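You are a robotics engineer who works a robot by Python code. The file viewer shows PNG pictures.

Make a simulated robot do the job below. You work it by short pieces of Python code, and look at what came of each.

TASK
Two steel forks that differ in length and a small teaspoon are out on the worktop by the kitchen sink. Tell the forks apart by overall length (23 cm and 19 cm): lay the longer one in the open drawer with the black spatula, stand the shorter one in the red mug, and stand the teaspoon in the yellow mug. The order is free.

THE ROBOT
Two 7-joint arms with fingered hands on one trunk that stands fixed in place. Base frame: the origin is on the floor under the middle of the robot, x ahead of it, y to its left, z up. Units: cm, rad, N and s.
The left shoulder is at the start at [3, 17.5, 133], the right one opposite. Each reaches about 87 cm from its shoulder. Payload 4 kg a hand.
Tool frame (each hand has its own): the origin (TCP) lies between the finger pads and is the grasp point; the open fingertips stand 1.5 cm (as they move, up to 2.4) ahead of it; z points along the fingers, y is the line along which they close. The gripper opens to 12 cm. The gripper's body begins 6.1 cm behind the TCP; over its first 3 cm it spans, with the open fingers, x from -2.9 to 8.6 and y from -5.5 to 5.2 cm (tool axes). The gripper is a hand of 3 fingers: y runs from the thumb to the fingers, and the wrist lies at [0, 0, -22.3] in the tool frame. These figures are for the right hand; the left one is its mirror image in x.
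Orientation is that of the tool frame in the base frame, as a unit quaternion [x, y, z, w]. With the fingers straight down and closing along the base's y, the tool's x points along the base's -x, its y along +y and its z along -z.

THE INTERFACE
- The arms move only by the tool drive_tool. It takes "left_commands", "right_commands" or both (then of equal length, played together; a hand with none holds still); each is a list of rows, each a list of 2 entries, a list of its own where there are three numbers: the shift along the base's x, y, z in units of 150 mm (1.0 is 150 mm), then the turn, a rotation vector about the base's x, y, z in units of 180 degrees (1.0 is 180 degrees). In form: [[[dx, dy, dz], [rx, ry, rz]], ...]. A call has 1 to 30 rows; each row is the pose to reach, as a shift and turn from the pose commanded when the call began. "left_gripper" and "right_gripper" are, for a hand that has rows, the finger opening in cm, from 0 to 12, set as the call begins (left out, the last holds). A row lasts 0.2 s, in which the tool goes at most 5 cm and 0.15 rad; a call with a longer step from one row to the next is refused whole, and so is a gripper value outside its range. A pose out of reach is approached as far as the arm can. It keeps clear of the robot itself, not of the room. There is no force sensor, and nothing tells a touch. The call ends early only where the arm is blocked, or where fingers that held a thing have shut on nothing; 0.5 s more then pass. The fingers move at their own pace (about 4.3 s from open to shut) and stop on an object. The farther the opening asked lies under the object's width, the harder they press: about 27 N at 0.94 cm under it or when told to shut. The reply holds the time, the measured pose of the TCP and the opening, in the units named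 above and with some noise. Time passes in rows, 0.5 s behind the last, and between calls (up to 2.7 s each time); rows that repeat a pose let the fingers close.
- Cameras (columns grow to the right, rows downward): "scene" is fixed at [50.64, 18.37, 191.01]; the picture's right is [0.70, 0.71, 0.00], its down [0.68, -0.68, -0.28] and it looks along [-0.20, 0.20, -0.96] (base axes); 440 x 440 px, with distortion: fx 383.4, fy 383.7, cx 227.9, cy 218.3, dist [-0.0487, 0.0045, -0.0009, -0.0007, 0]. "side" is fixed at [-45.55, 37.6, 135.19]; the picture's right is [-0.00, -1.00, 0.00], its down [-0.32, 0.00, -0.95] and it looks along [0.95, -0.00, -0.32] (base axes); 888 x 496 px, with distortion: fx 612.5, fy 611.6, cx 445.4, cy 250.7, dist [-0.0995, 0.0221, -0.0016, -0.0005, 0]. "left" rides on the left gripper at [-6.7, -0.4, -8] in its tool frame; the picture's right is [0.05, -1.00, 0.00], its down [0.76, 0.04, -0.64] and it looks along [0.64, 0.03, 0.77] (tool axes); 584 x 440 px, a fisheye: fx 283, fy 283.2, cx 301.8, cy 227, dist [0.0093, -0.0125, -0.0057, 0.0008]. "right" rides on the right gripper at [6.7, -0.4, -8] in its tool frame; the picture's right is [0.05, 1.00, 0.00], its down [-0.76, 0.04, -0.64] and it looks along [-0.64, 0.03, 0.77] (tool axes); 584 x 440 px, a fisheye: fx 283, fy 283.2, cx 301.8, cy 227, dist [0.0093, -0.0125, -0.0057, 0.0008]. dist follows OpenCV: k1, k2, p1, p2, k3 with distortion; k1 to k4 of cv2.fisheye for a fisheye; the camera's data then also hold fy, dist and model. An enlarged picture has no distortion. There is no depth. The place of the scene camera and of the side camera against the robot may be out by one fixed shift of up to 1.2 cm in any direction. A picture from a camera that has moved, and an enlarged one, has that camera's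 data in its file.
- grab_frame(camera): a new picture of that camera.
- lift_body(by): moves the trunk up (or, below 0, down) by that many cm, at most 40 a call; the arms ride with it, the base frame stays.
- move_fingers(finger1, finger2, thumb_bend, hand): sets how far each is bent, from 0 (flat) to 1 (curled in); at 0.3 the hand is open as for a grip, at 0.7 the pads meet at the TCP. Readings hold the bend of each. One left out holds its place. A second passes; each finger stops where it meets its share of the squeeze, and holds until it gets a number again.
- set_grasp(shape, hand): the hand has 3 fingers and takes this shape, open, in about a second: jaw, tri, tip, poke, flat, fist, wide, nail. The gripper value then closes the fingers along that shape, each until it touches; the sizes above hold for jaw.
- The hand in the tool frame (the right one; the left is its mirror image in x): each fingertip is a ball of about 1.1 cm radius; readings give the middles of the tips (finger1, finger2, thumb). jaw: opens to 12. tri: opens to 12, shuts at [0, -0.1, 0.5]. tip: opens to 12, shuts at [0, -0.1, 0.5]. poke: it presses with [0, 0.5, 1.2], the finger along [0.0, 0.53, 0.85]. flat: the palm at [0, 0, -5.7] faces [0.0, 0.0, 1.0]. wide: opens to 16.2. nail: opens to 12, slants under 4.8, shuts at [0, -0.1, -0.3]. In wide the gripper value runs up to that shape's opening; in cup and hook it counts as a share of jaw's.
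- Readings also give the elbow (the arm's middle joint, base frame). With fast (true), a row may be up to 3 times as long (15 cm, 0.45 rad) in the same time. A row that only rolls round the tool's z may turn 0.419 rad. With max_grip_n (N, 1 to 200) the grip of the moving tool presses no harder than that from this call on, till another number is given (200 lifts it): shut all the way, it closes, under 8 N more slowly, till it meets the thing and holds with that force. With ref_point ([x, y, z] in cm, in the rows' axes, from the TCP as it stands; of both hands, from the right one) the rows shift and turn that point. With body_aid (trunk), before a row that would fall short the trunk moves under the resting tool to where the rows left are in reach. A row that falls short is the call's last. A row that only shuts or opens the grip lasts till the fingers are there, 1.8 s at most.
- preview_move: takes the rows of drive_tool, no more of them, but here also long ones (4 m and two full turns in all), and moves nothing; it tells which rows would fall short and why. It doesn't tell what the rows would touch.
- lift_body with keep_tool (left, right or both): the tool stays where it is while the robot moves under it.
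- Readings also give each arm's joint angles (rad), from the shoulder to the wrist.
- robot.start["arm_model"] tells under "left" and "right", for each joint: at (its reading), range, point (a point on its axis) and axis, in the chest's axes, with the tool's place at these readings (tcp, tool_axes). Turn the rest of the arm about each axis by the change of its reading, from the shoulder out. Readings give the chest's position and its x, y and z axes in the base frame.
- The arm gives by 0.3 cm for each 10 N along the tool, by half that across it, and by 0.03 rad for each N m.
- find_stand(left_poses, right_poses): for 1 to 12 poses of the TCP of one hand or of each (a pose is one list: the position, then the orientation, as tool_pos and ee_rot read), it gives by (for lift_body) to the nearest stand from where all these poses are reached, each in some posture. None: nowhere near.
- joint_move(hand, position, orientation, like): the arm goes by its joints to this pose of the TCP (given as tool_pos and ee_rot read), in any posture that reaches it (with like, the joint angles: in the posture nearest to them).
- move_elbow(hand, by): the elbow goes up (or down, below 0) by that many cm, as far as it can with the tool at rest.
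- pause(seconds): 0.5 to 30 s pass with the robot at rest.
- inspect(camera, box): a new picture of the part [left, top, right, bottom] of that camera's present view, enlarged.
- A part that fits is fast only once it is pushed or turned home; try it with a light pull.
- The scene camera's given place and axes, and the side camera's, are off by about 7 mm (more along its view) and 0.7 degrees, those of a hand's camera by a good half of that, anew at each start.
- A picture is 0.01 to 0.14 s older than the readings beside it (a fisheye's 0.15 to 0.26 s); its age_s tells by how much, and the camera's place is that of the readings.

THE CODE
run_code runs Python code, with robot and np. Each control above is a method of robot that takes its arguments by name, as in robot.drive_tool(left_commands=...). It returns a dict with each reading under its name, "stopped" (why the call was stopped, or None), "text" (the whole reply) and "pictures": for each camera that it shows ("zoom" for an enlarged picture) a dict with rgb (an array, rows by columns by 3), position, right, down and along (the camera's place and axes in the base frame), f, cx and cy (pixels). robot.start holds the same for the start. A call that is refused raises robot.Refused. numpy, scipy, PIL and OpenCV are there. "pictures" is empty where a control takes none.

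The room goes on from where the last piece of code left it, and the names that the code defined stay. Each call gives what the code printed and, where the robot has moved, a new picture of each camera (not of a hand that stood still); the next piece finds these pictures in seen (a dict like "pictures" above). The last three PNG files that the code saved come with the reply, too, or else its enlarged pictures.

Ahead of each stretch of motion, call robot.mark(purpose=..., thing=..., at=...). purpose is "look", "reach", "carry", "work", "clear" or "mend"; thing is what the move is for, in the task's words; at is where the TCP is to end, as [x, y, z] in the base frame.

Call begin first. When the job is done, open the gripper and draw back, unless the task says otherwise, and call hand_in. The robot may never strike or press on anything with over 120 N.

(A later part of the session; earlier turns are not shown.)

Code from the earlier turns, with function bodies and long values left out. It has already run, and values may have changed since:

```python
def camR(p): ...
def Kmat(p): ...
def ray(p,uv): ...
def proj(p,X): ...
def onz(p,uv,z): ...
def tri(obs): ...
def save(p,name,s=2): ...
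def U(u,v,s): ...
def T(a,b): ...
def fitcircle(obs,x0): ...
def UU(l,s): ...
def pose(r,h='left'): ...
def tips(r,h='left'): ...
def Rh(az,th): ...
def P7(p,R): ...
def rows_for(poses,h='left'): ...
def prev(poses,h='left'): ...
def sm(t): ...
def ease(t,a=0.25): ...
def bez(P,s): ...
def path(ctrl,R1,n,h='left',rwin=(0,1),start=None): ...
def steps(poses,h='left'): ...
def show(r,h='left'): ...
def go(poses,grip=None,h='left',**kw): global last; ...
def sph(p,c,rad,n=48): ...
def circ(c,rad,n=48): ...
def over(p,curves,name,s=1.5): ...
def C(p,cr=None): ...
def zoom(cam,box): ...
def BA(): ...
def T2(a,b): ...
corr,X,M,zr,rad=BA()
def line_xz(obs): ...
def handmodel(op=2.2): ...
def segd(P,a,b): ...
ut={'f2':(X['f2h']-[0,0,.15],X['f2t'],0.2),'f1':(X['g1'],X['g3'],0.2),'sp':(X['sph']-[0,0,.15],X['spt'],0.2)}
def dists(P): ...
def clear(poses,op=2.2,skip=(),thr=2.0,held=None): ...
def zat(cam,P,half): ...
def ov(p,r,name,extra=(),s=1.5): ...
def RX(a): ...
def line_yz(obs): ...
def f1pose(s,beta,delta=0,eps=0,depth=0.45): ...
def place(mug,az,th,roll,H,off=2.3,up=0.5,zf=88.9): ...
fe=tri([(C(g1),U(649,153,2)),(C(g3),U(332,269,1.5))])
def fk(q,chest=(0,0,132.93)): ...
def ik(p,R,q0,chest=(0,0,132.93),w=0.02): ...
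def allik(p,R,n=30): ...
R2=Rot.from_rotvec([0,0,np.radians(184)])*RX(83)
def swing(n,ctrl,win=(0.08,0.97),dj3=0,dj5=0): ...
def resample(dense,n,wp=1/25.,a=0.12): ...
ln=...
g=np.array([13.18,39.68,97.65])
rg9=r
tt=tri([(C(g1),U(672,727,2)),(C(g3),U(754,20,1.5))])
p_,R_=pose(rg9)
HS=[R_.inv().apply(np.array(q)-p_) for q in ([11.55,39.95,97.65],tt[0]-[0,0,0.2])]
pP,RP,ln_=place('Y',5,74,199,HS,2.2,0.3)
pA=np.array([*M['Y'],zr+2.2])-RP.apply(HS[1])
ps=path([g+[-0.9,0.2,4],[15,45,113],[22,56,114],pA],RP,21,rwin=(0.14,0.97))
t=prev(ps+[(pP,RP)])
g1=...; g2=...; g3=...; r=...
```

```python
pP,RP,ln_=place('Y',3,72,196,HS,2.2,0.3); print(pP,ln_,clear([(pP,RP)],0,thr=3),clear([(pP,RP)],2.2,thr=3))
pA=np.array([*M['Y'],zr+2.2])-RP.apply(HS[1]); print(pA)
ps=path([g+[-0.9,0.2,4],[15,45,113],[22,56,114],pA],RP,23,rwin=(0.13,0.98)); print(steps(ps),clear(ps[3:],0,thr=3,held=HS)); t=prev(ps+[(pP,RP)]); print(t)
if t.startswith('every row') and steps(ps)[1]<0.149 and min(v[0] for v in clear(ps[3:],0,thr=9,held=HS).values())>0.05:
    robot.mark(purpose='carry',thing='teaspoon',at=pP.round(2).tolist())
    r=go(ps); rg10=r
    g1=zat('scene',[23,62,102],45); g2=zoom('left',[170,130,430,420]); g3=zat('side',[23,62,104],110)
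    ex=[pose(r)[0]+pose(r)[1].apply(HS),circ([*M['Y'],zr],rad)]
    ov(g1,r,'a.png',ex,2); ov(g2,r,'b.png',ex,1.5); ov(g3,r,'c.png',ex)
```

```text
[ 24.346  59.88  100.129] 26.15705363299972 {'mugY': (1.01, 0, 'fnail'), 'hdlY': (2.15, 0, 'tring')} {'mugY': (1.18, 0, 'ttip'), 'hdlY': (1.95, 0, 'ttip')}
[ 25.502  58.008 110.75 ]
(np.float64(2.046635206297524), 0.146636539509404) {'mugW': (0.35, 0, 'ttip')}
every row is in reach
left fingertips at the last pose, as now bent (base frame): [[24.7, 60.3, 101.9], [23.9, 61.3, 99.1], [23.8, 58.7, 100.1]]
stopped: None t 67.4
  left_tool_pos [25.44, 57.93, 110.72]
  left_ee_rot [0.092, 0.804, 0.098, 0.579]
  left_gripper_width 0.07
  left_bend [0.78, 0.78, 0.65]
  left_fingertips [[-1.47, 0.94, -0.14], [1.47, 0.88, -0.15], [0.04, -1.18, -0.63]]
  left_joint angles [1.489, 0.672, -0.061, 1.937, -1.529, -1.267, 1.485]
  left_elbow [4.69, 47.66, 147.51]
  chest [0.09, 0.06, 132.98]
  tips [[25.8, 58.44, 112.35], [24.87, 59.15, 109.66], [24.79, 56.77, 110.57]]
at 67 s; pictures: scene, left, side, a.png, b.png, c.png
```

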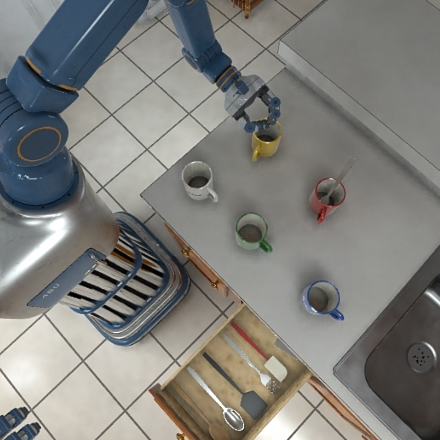

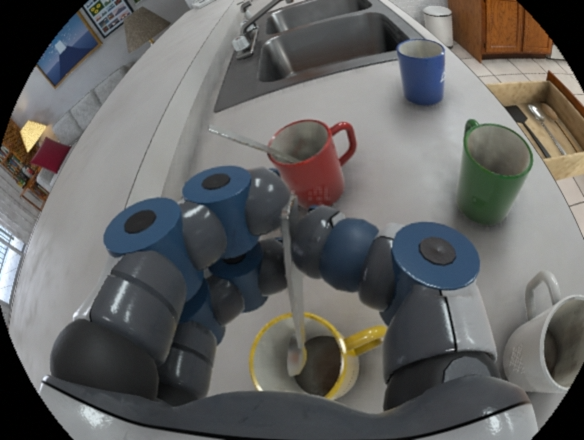

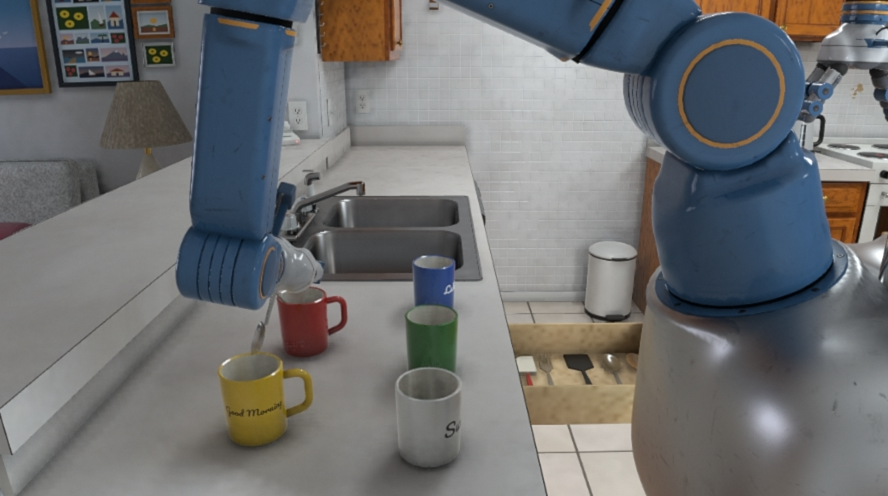

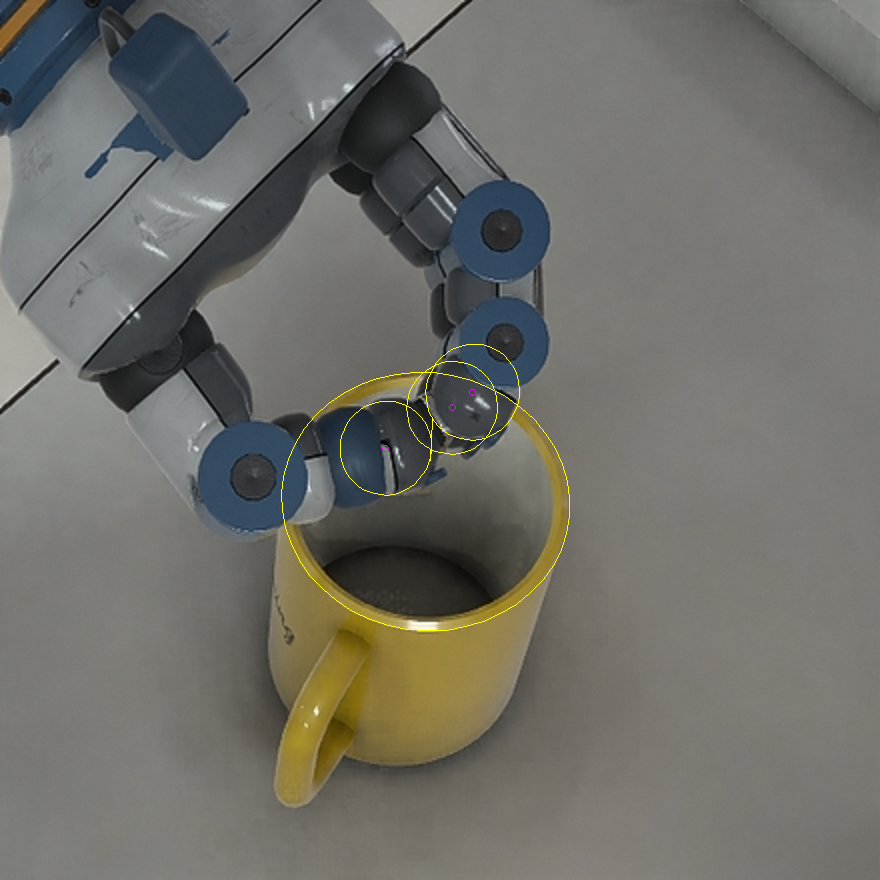

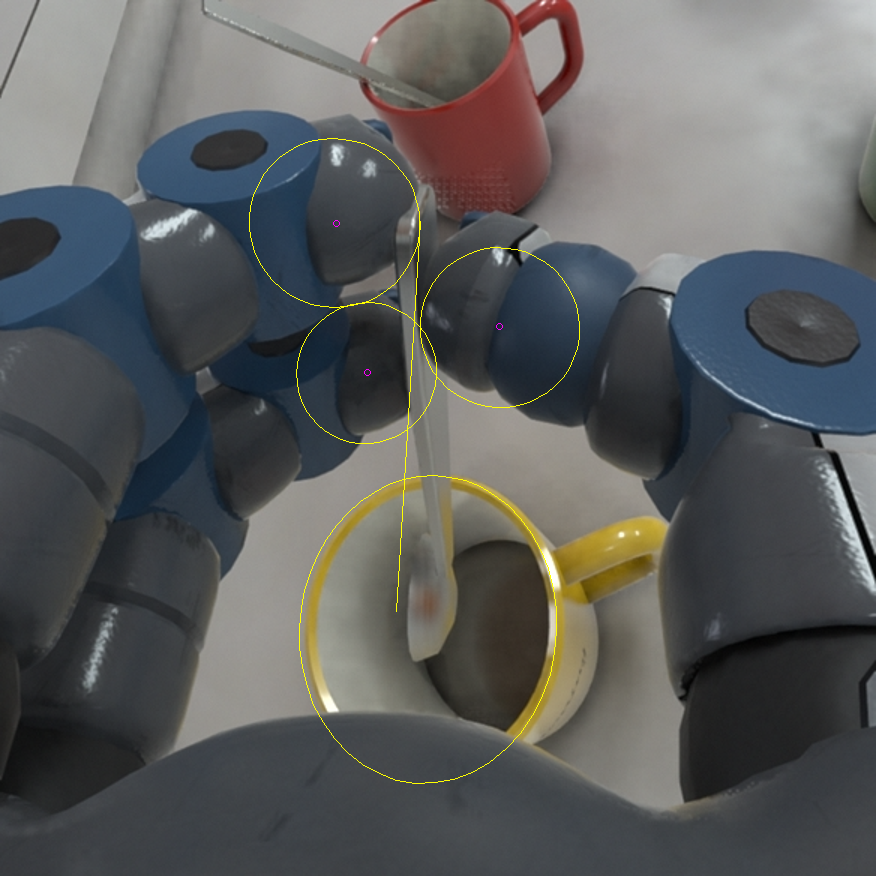

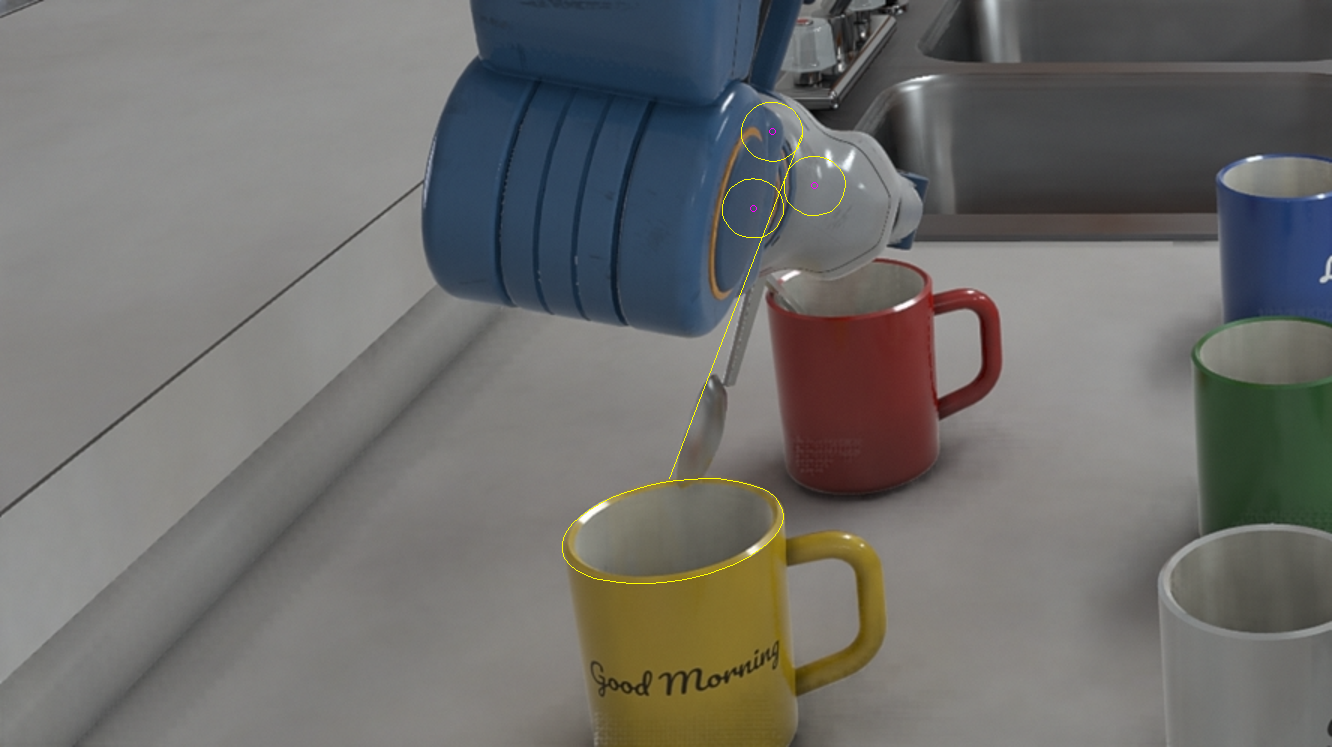

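```python
tt=tri([(C(g2),U(415,657,1.5)),(C(g3),U(677,486,1.5))]); print(tt)
p_,R_=pose(rg10); HS2=[HS[0],R_.inv().apply(tt[0]-p_)]; print(HS2,np.linalg.norm(HS2[1]-HS2[0]))
pP,RP,ln_=place('Y',3,72,196,HS2,2.2,0.25); print(pP,ln_,clear([(pP,RP)],0,thr=3),clear([(pP,RP)],2.2,thr=3))
ps=path([pP],RP,8); t=prev(ps); print(t,clear(ps,0,thr=2,held=HS2))
if t.startswith('every row') and np.linalg.norm(HS2[1]-HS[1])<2:
    robot.mark(purpose='carry',thing='teaspoon',at=pP.round(2).tolist())
    r=go(ps)
    g1=zat('scene',[23,62,100],40); g2=zoom('left',[170,130,430,420])
    ov(g1,r,'a.png',[circ([*M['Y'],zr],rad)],2); ov(g2,r,'b.png',[],1.5)
```

```text
(array([ 21.257,  61.916, 100.061]), array([0.019, 0.019]))
[array([-1.619, -0.188, -0.36 ]), array([12.084,  0.882, -0.462])] 13.744218287942475
[25.095 60.235 99.823] 27.284409693807653 {'mugY': (0.53, 0, 'fnail'), 'hdlY': (1.74, 0, 'tpip')} {'mugY': (0.89, 0, 'ttip'), 'hdlY': (1.55, 0, 'tring')}
every row is in reach
left fingertips at the last pose, as now bent (base frame): [[25.5, 60.7, 101.6], [24.6, 61.5, 98.8], [24.5, 59.0, 99.8]] {'mugY': (0.53, 7, 'fnail'), 'hdlY': (1.74, 7, 'tpip'), 'top': (0.45, 7, 'held')}
stopped: None t 69.4
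  left_tool_pos [25.19, 60.27, 100.11]
  left_ee_rot [0.092, 0.803, 0.099, 0.58]
  left_gripper_width 0.07
  left_bend [0.79, 0.78, 0.65]
  left_fingertips [[-1.46, 0.81, -0.07], [1.45, 0.93, -0.09], [0.04, -1.18, -0.63]]
  left_joint angles [1.52, 1.004, -0.042, 1.632, -1.527, -1.271, 1.454]
  left_elbow [4.38, 50.71, 136.54]
  chest [0.09, -0.03, 132.98]
  tips [[25.6, 60.66, 101.68], [24.69, 61.54, 99.06], [24.54, 59.11, 99.95]]
at 69 s; pictures: scene, left, side, a.png, b.png
```

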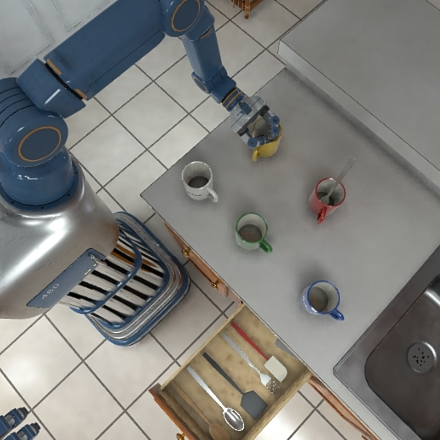

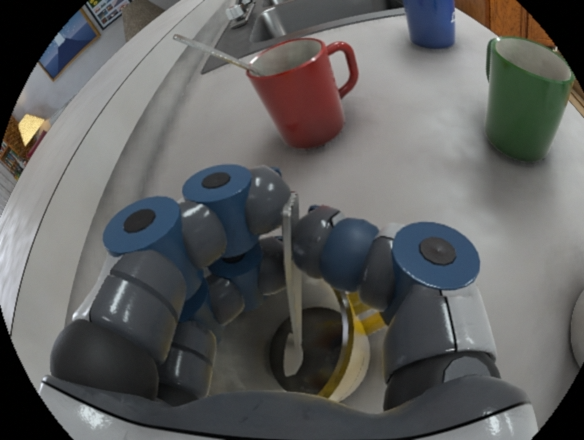

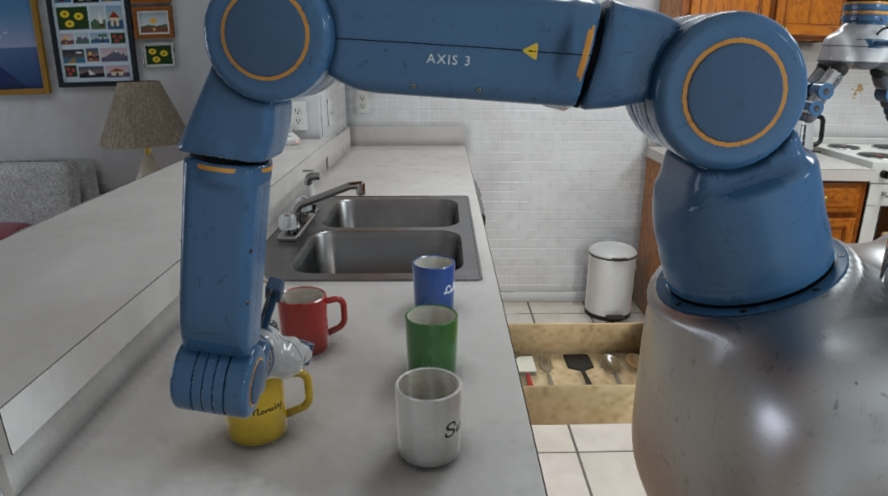

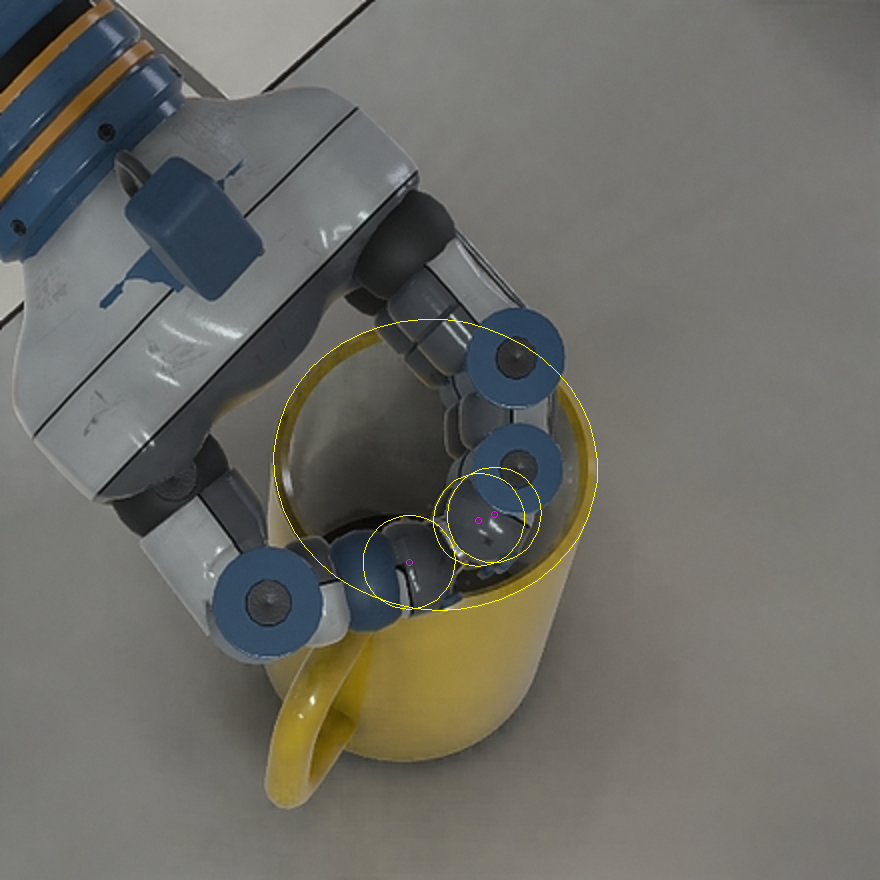

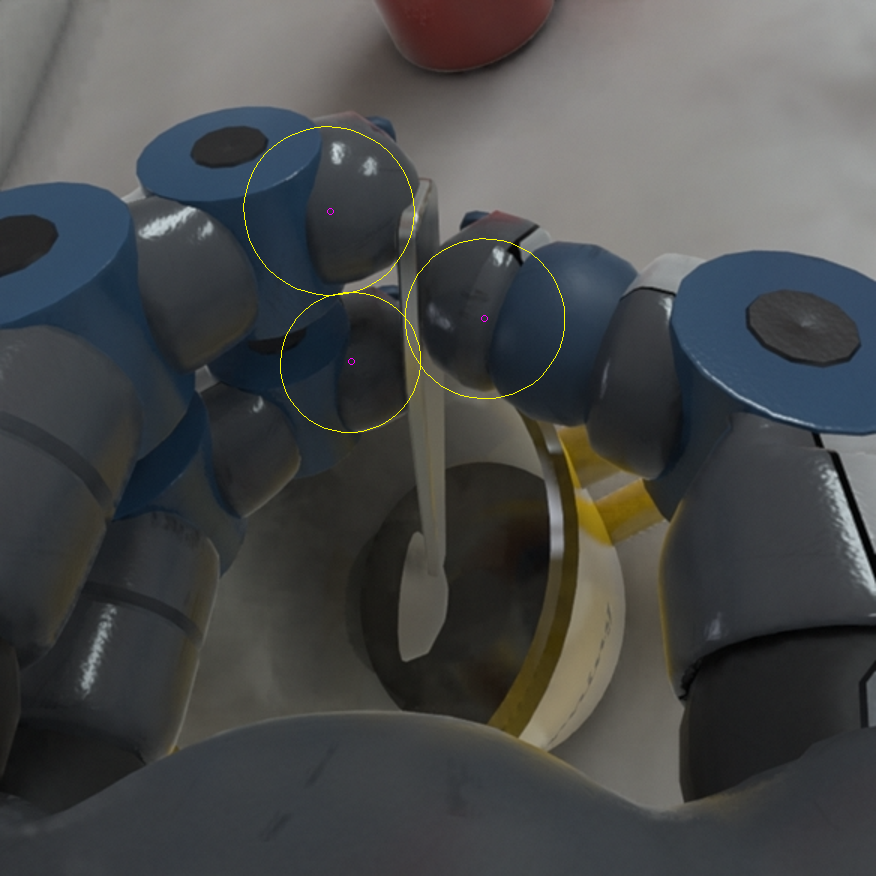

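```python
pE=np.array([20.0,58.0,118.0])
ps=[(pP+[0,0,0.04*i],RP) for i in range(1,5)]
ps+=path([pP+[-1.5,0,5],pE],RP,16,start=ps[-1]); t=prev(ps); print(steps(ps),t)
print([clear([q],min(4.8,0.56*(i+1)),thr=1.5) for i,q in enumerate([ps[0]]+ps[:9])])
if t.startswith('every row'):
    robot.mark(purpose='clear',thing='teaspoon',at=pE.tolist())
    r=go(ps,12)
    g1=zoom('scene',[170,105,380,330]); g2=zoom('side',[190,240,490,480]); g3=zat('scene',[63,12,73],75)
    save(g1,'a.png',2); save(g2,'b.png',1.5); save(g3,'c.png',2)
```

```text
(np.float64(1.999854773649553), 0.0) every row is in reach
left fingertips at the last pose, as now bent (base frame): [[20.4, 58.3, 119.8], [19.5, 59.2, 117.1], [19.4, 56.8, 118.0]]
[{'mugY': (0.67, 0, 'fnail')}, {'mugY': (0.78, 0, 'fnail')}, {'mugY': (0.89, 0, 'fnail')}, {'mugY': (0.98, 0, 'fnail')}, {'mugY': (0.98, 0, 'fdip')}, {'mugY': (1.04, 0, 'fdip')}, {'mugY': (1.33, 0, 'fdip')}, {}, {}, {}]
stopped: None t 75.7
  left_tool_pos [19.96, 57.93, 118.18]
  left_ee_rot [0.091, 0.805, 0.099, 0.578]
  left_gripper_width 11.92
  left_bend [0.3, 0.3, 0.31]
  left_fingertips [[-1.45, 6.94, 0.47], [1.57, 7.03, 0.52], [-0.01, -7.23, 0.28]]
  left_joint angles [1.566, 0.469, -0.134, 2.016, -1.669, -1.372, 1.604]
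  left_elbow [2.32, 44.13, 153.1]
  chest [0.03, -0.07, 132.95]
  tips [[21.09, 64.27, 121.19], [20.18, 65.14, 118.44], [20.0, 50.97, 116.19]]
at 76 s; pictures: scene, left, side, a.png, b.png, c.png
```

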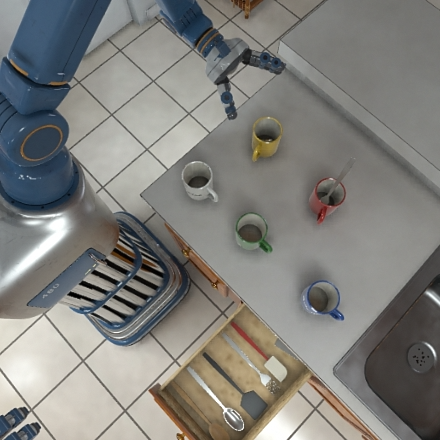

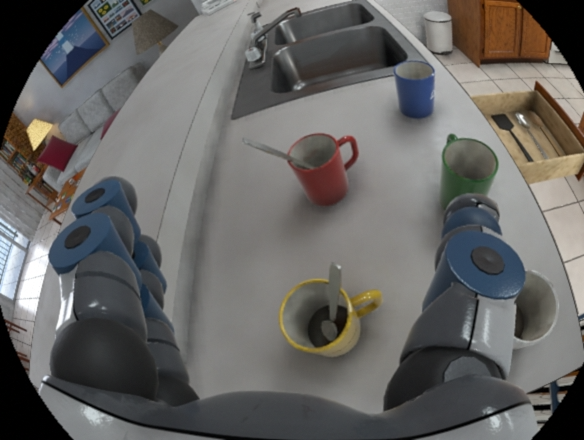

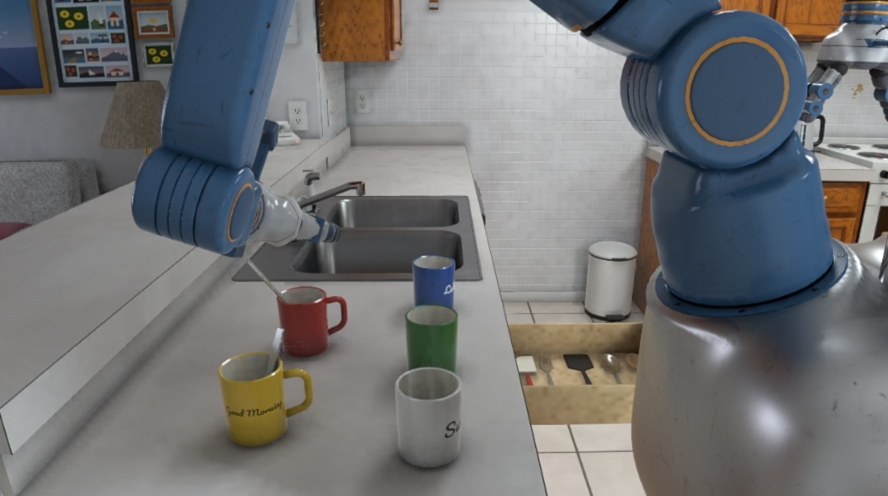

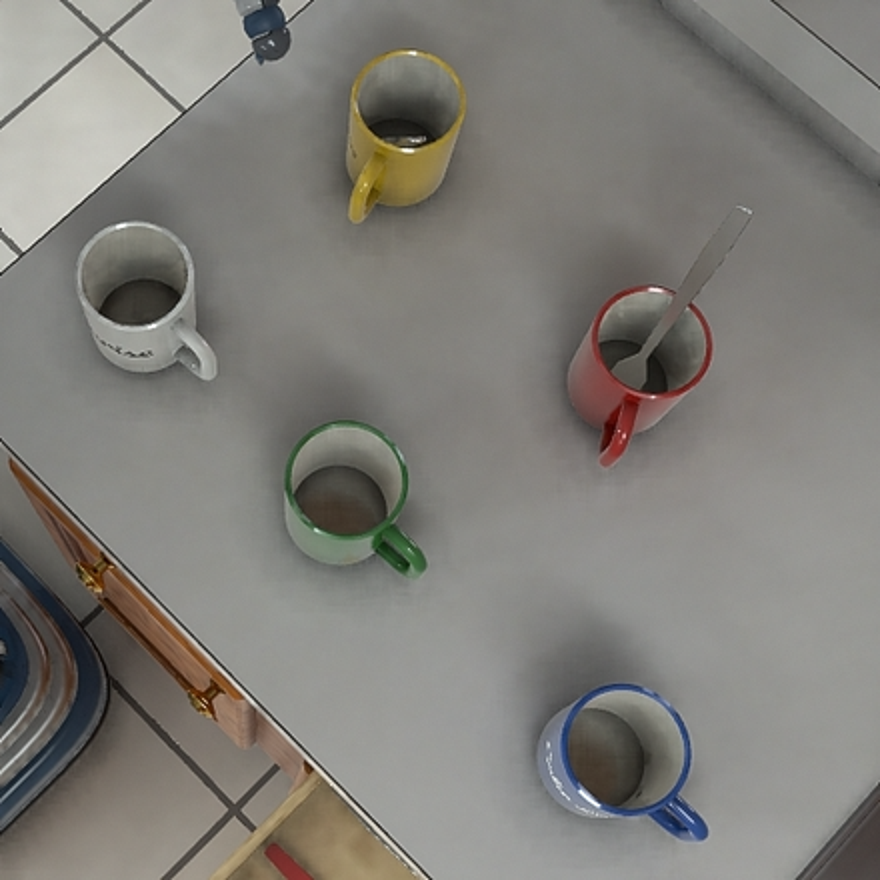

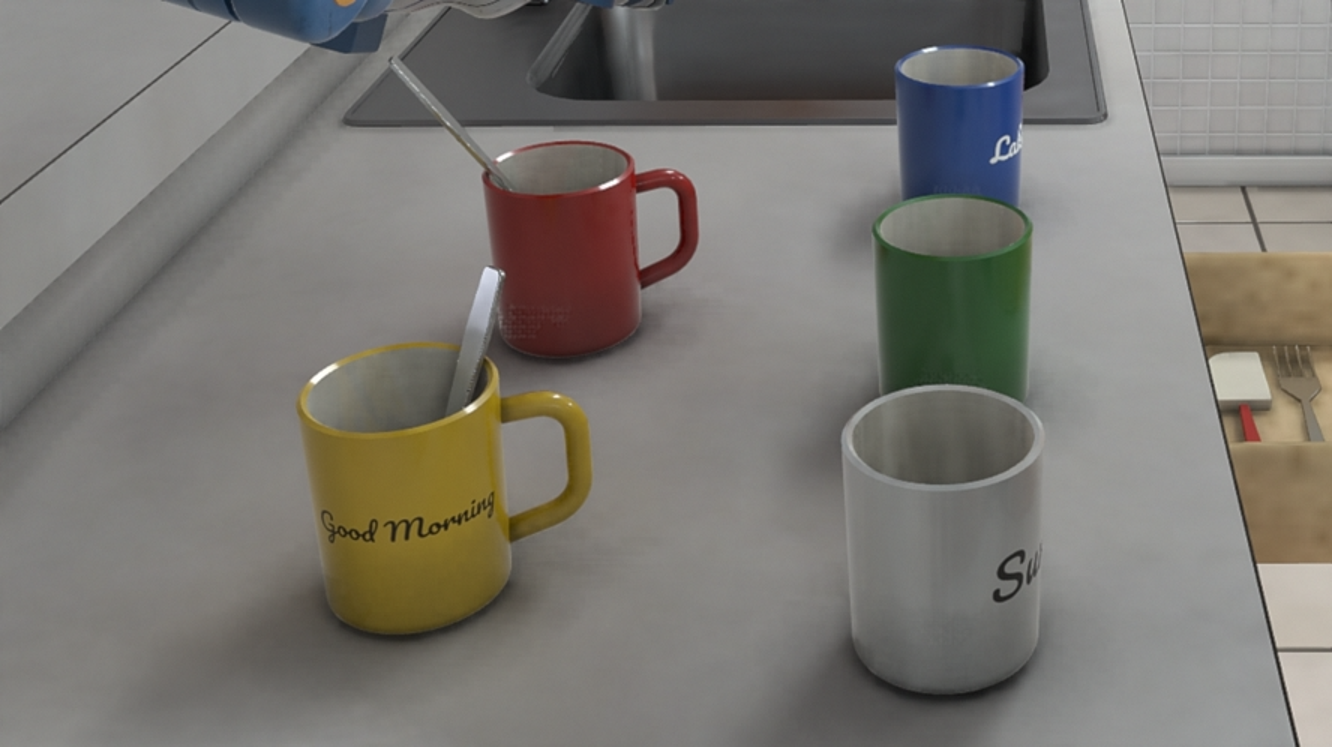

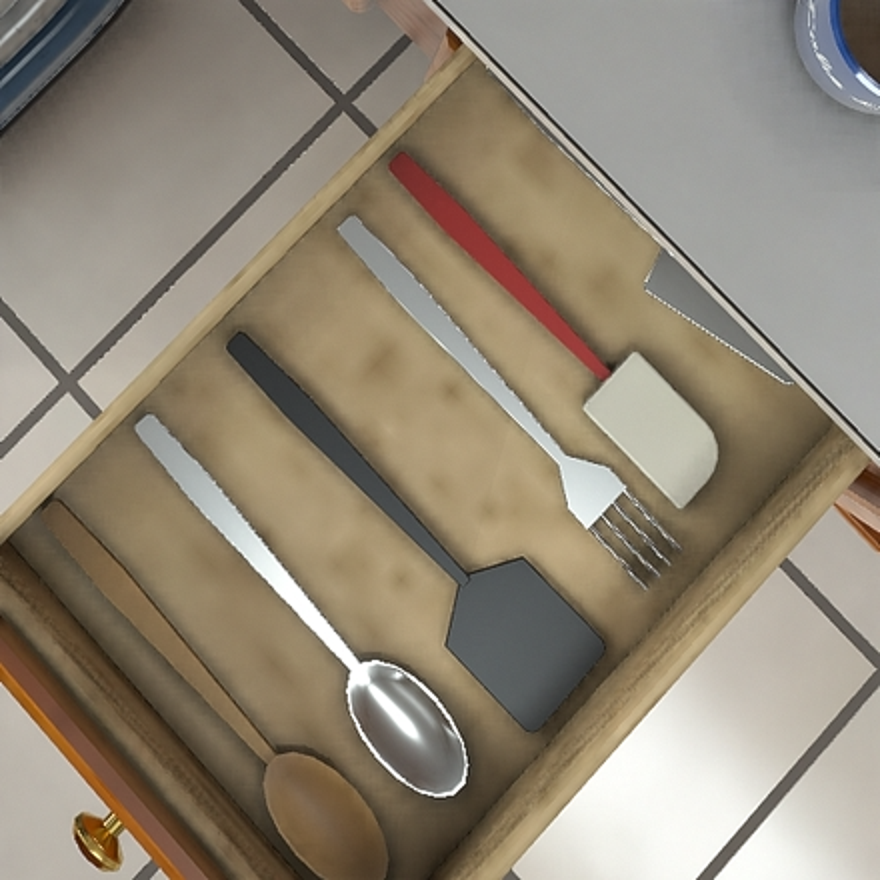

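```python
print('drawer fork length',np.linalg.norm(onz(C(g3),U(344,222,2),71.4)-onz(C(g3),U(662,568,2),71.7)))
print('short fork end',tri([(C(g1),U(745,209,2)),(C(g2),U(394,61,1.5))]),'was',fe[0])
for n,uv in dict(Y=(408,100),W=(136,275),G=(347,479),R=(652,341),B=(627,750)).items(): print(n,onz(C(g1),U(*uv,2),zr)[:2]-M[n])
```

```text
drawer fork length 22.778341193345362
short fork end (array([ 44.755,  68.921, 104.293]), array([0.083, 0.083])) was [ 44.735  68.97  104.287]
Y [-0.106 -0.014]
W [0.05  0.103]
G [-0.108  0.039]
R [-0.111  0.061]
B [0.063 0.006]
at 76 s; pictures: none, as the robot has not moved
```

Request:
hand_in()

```text
Handed in.
```

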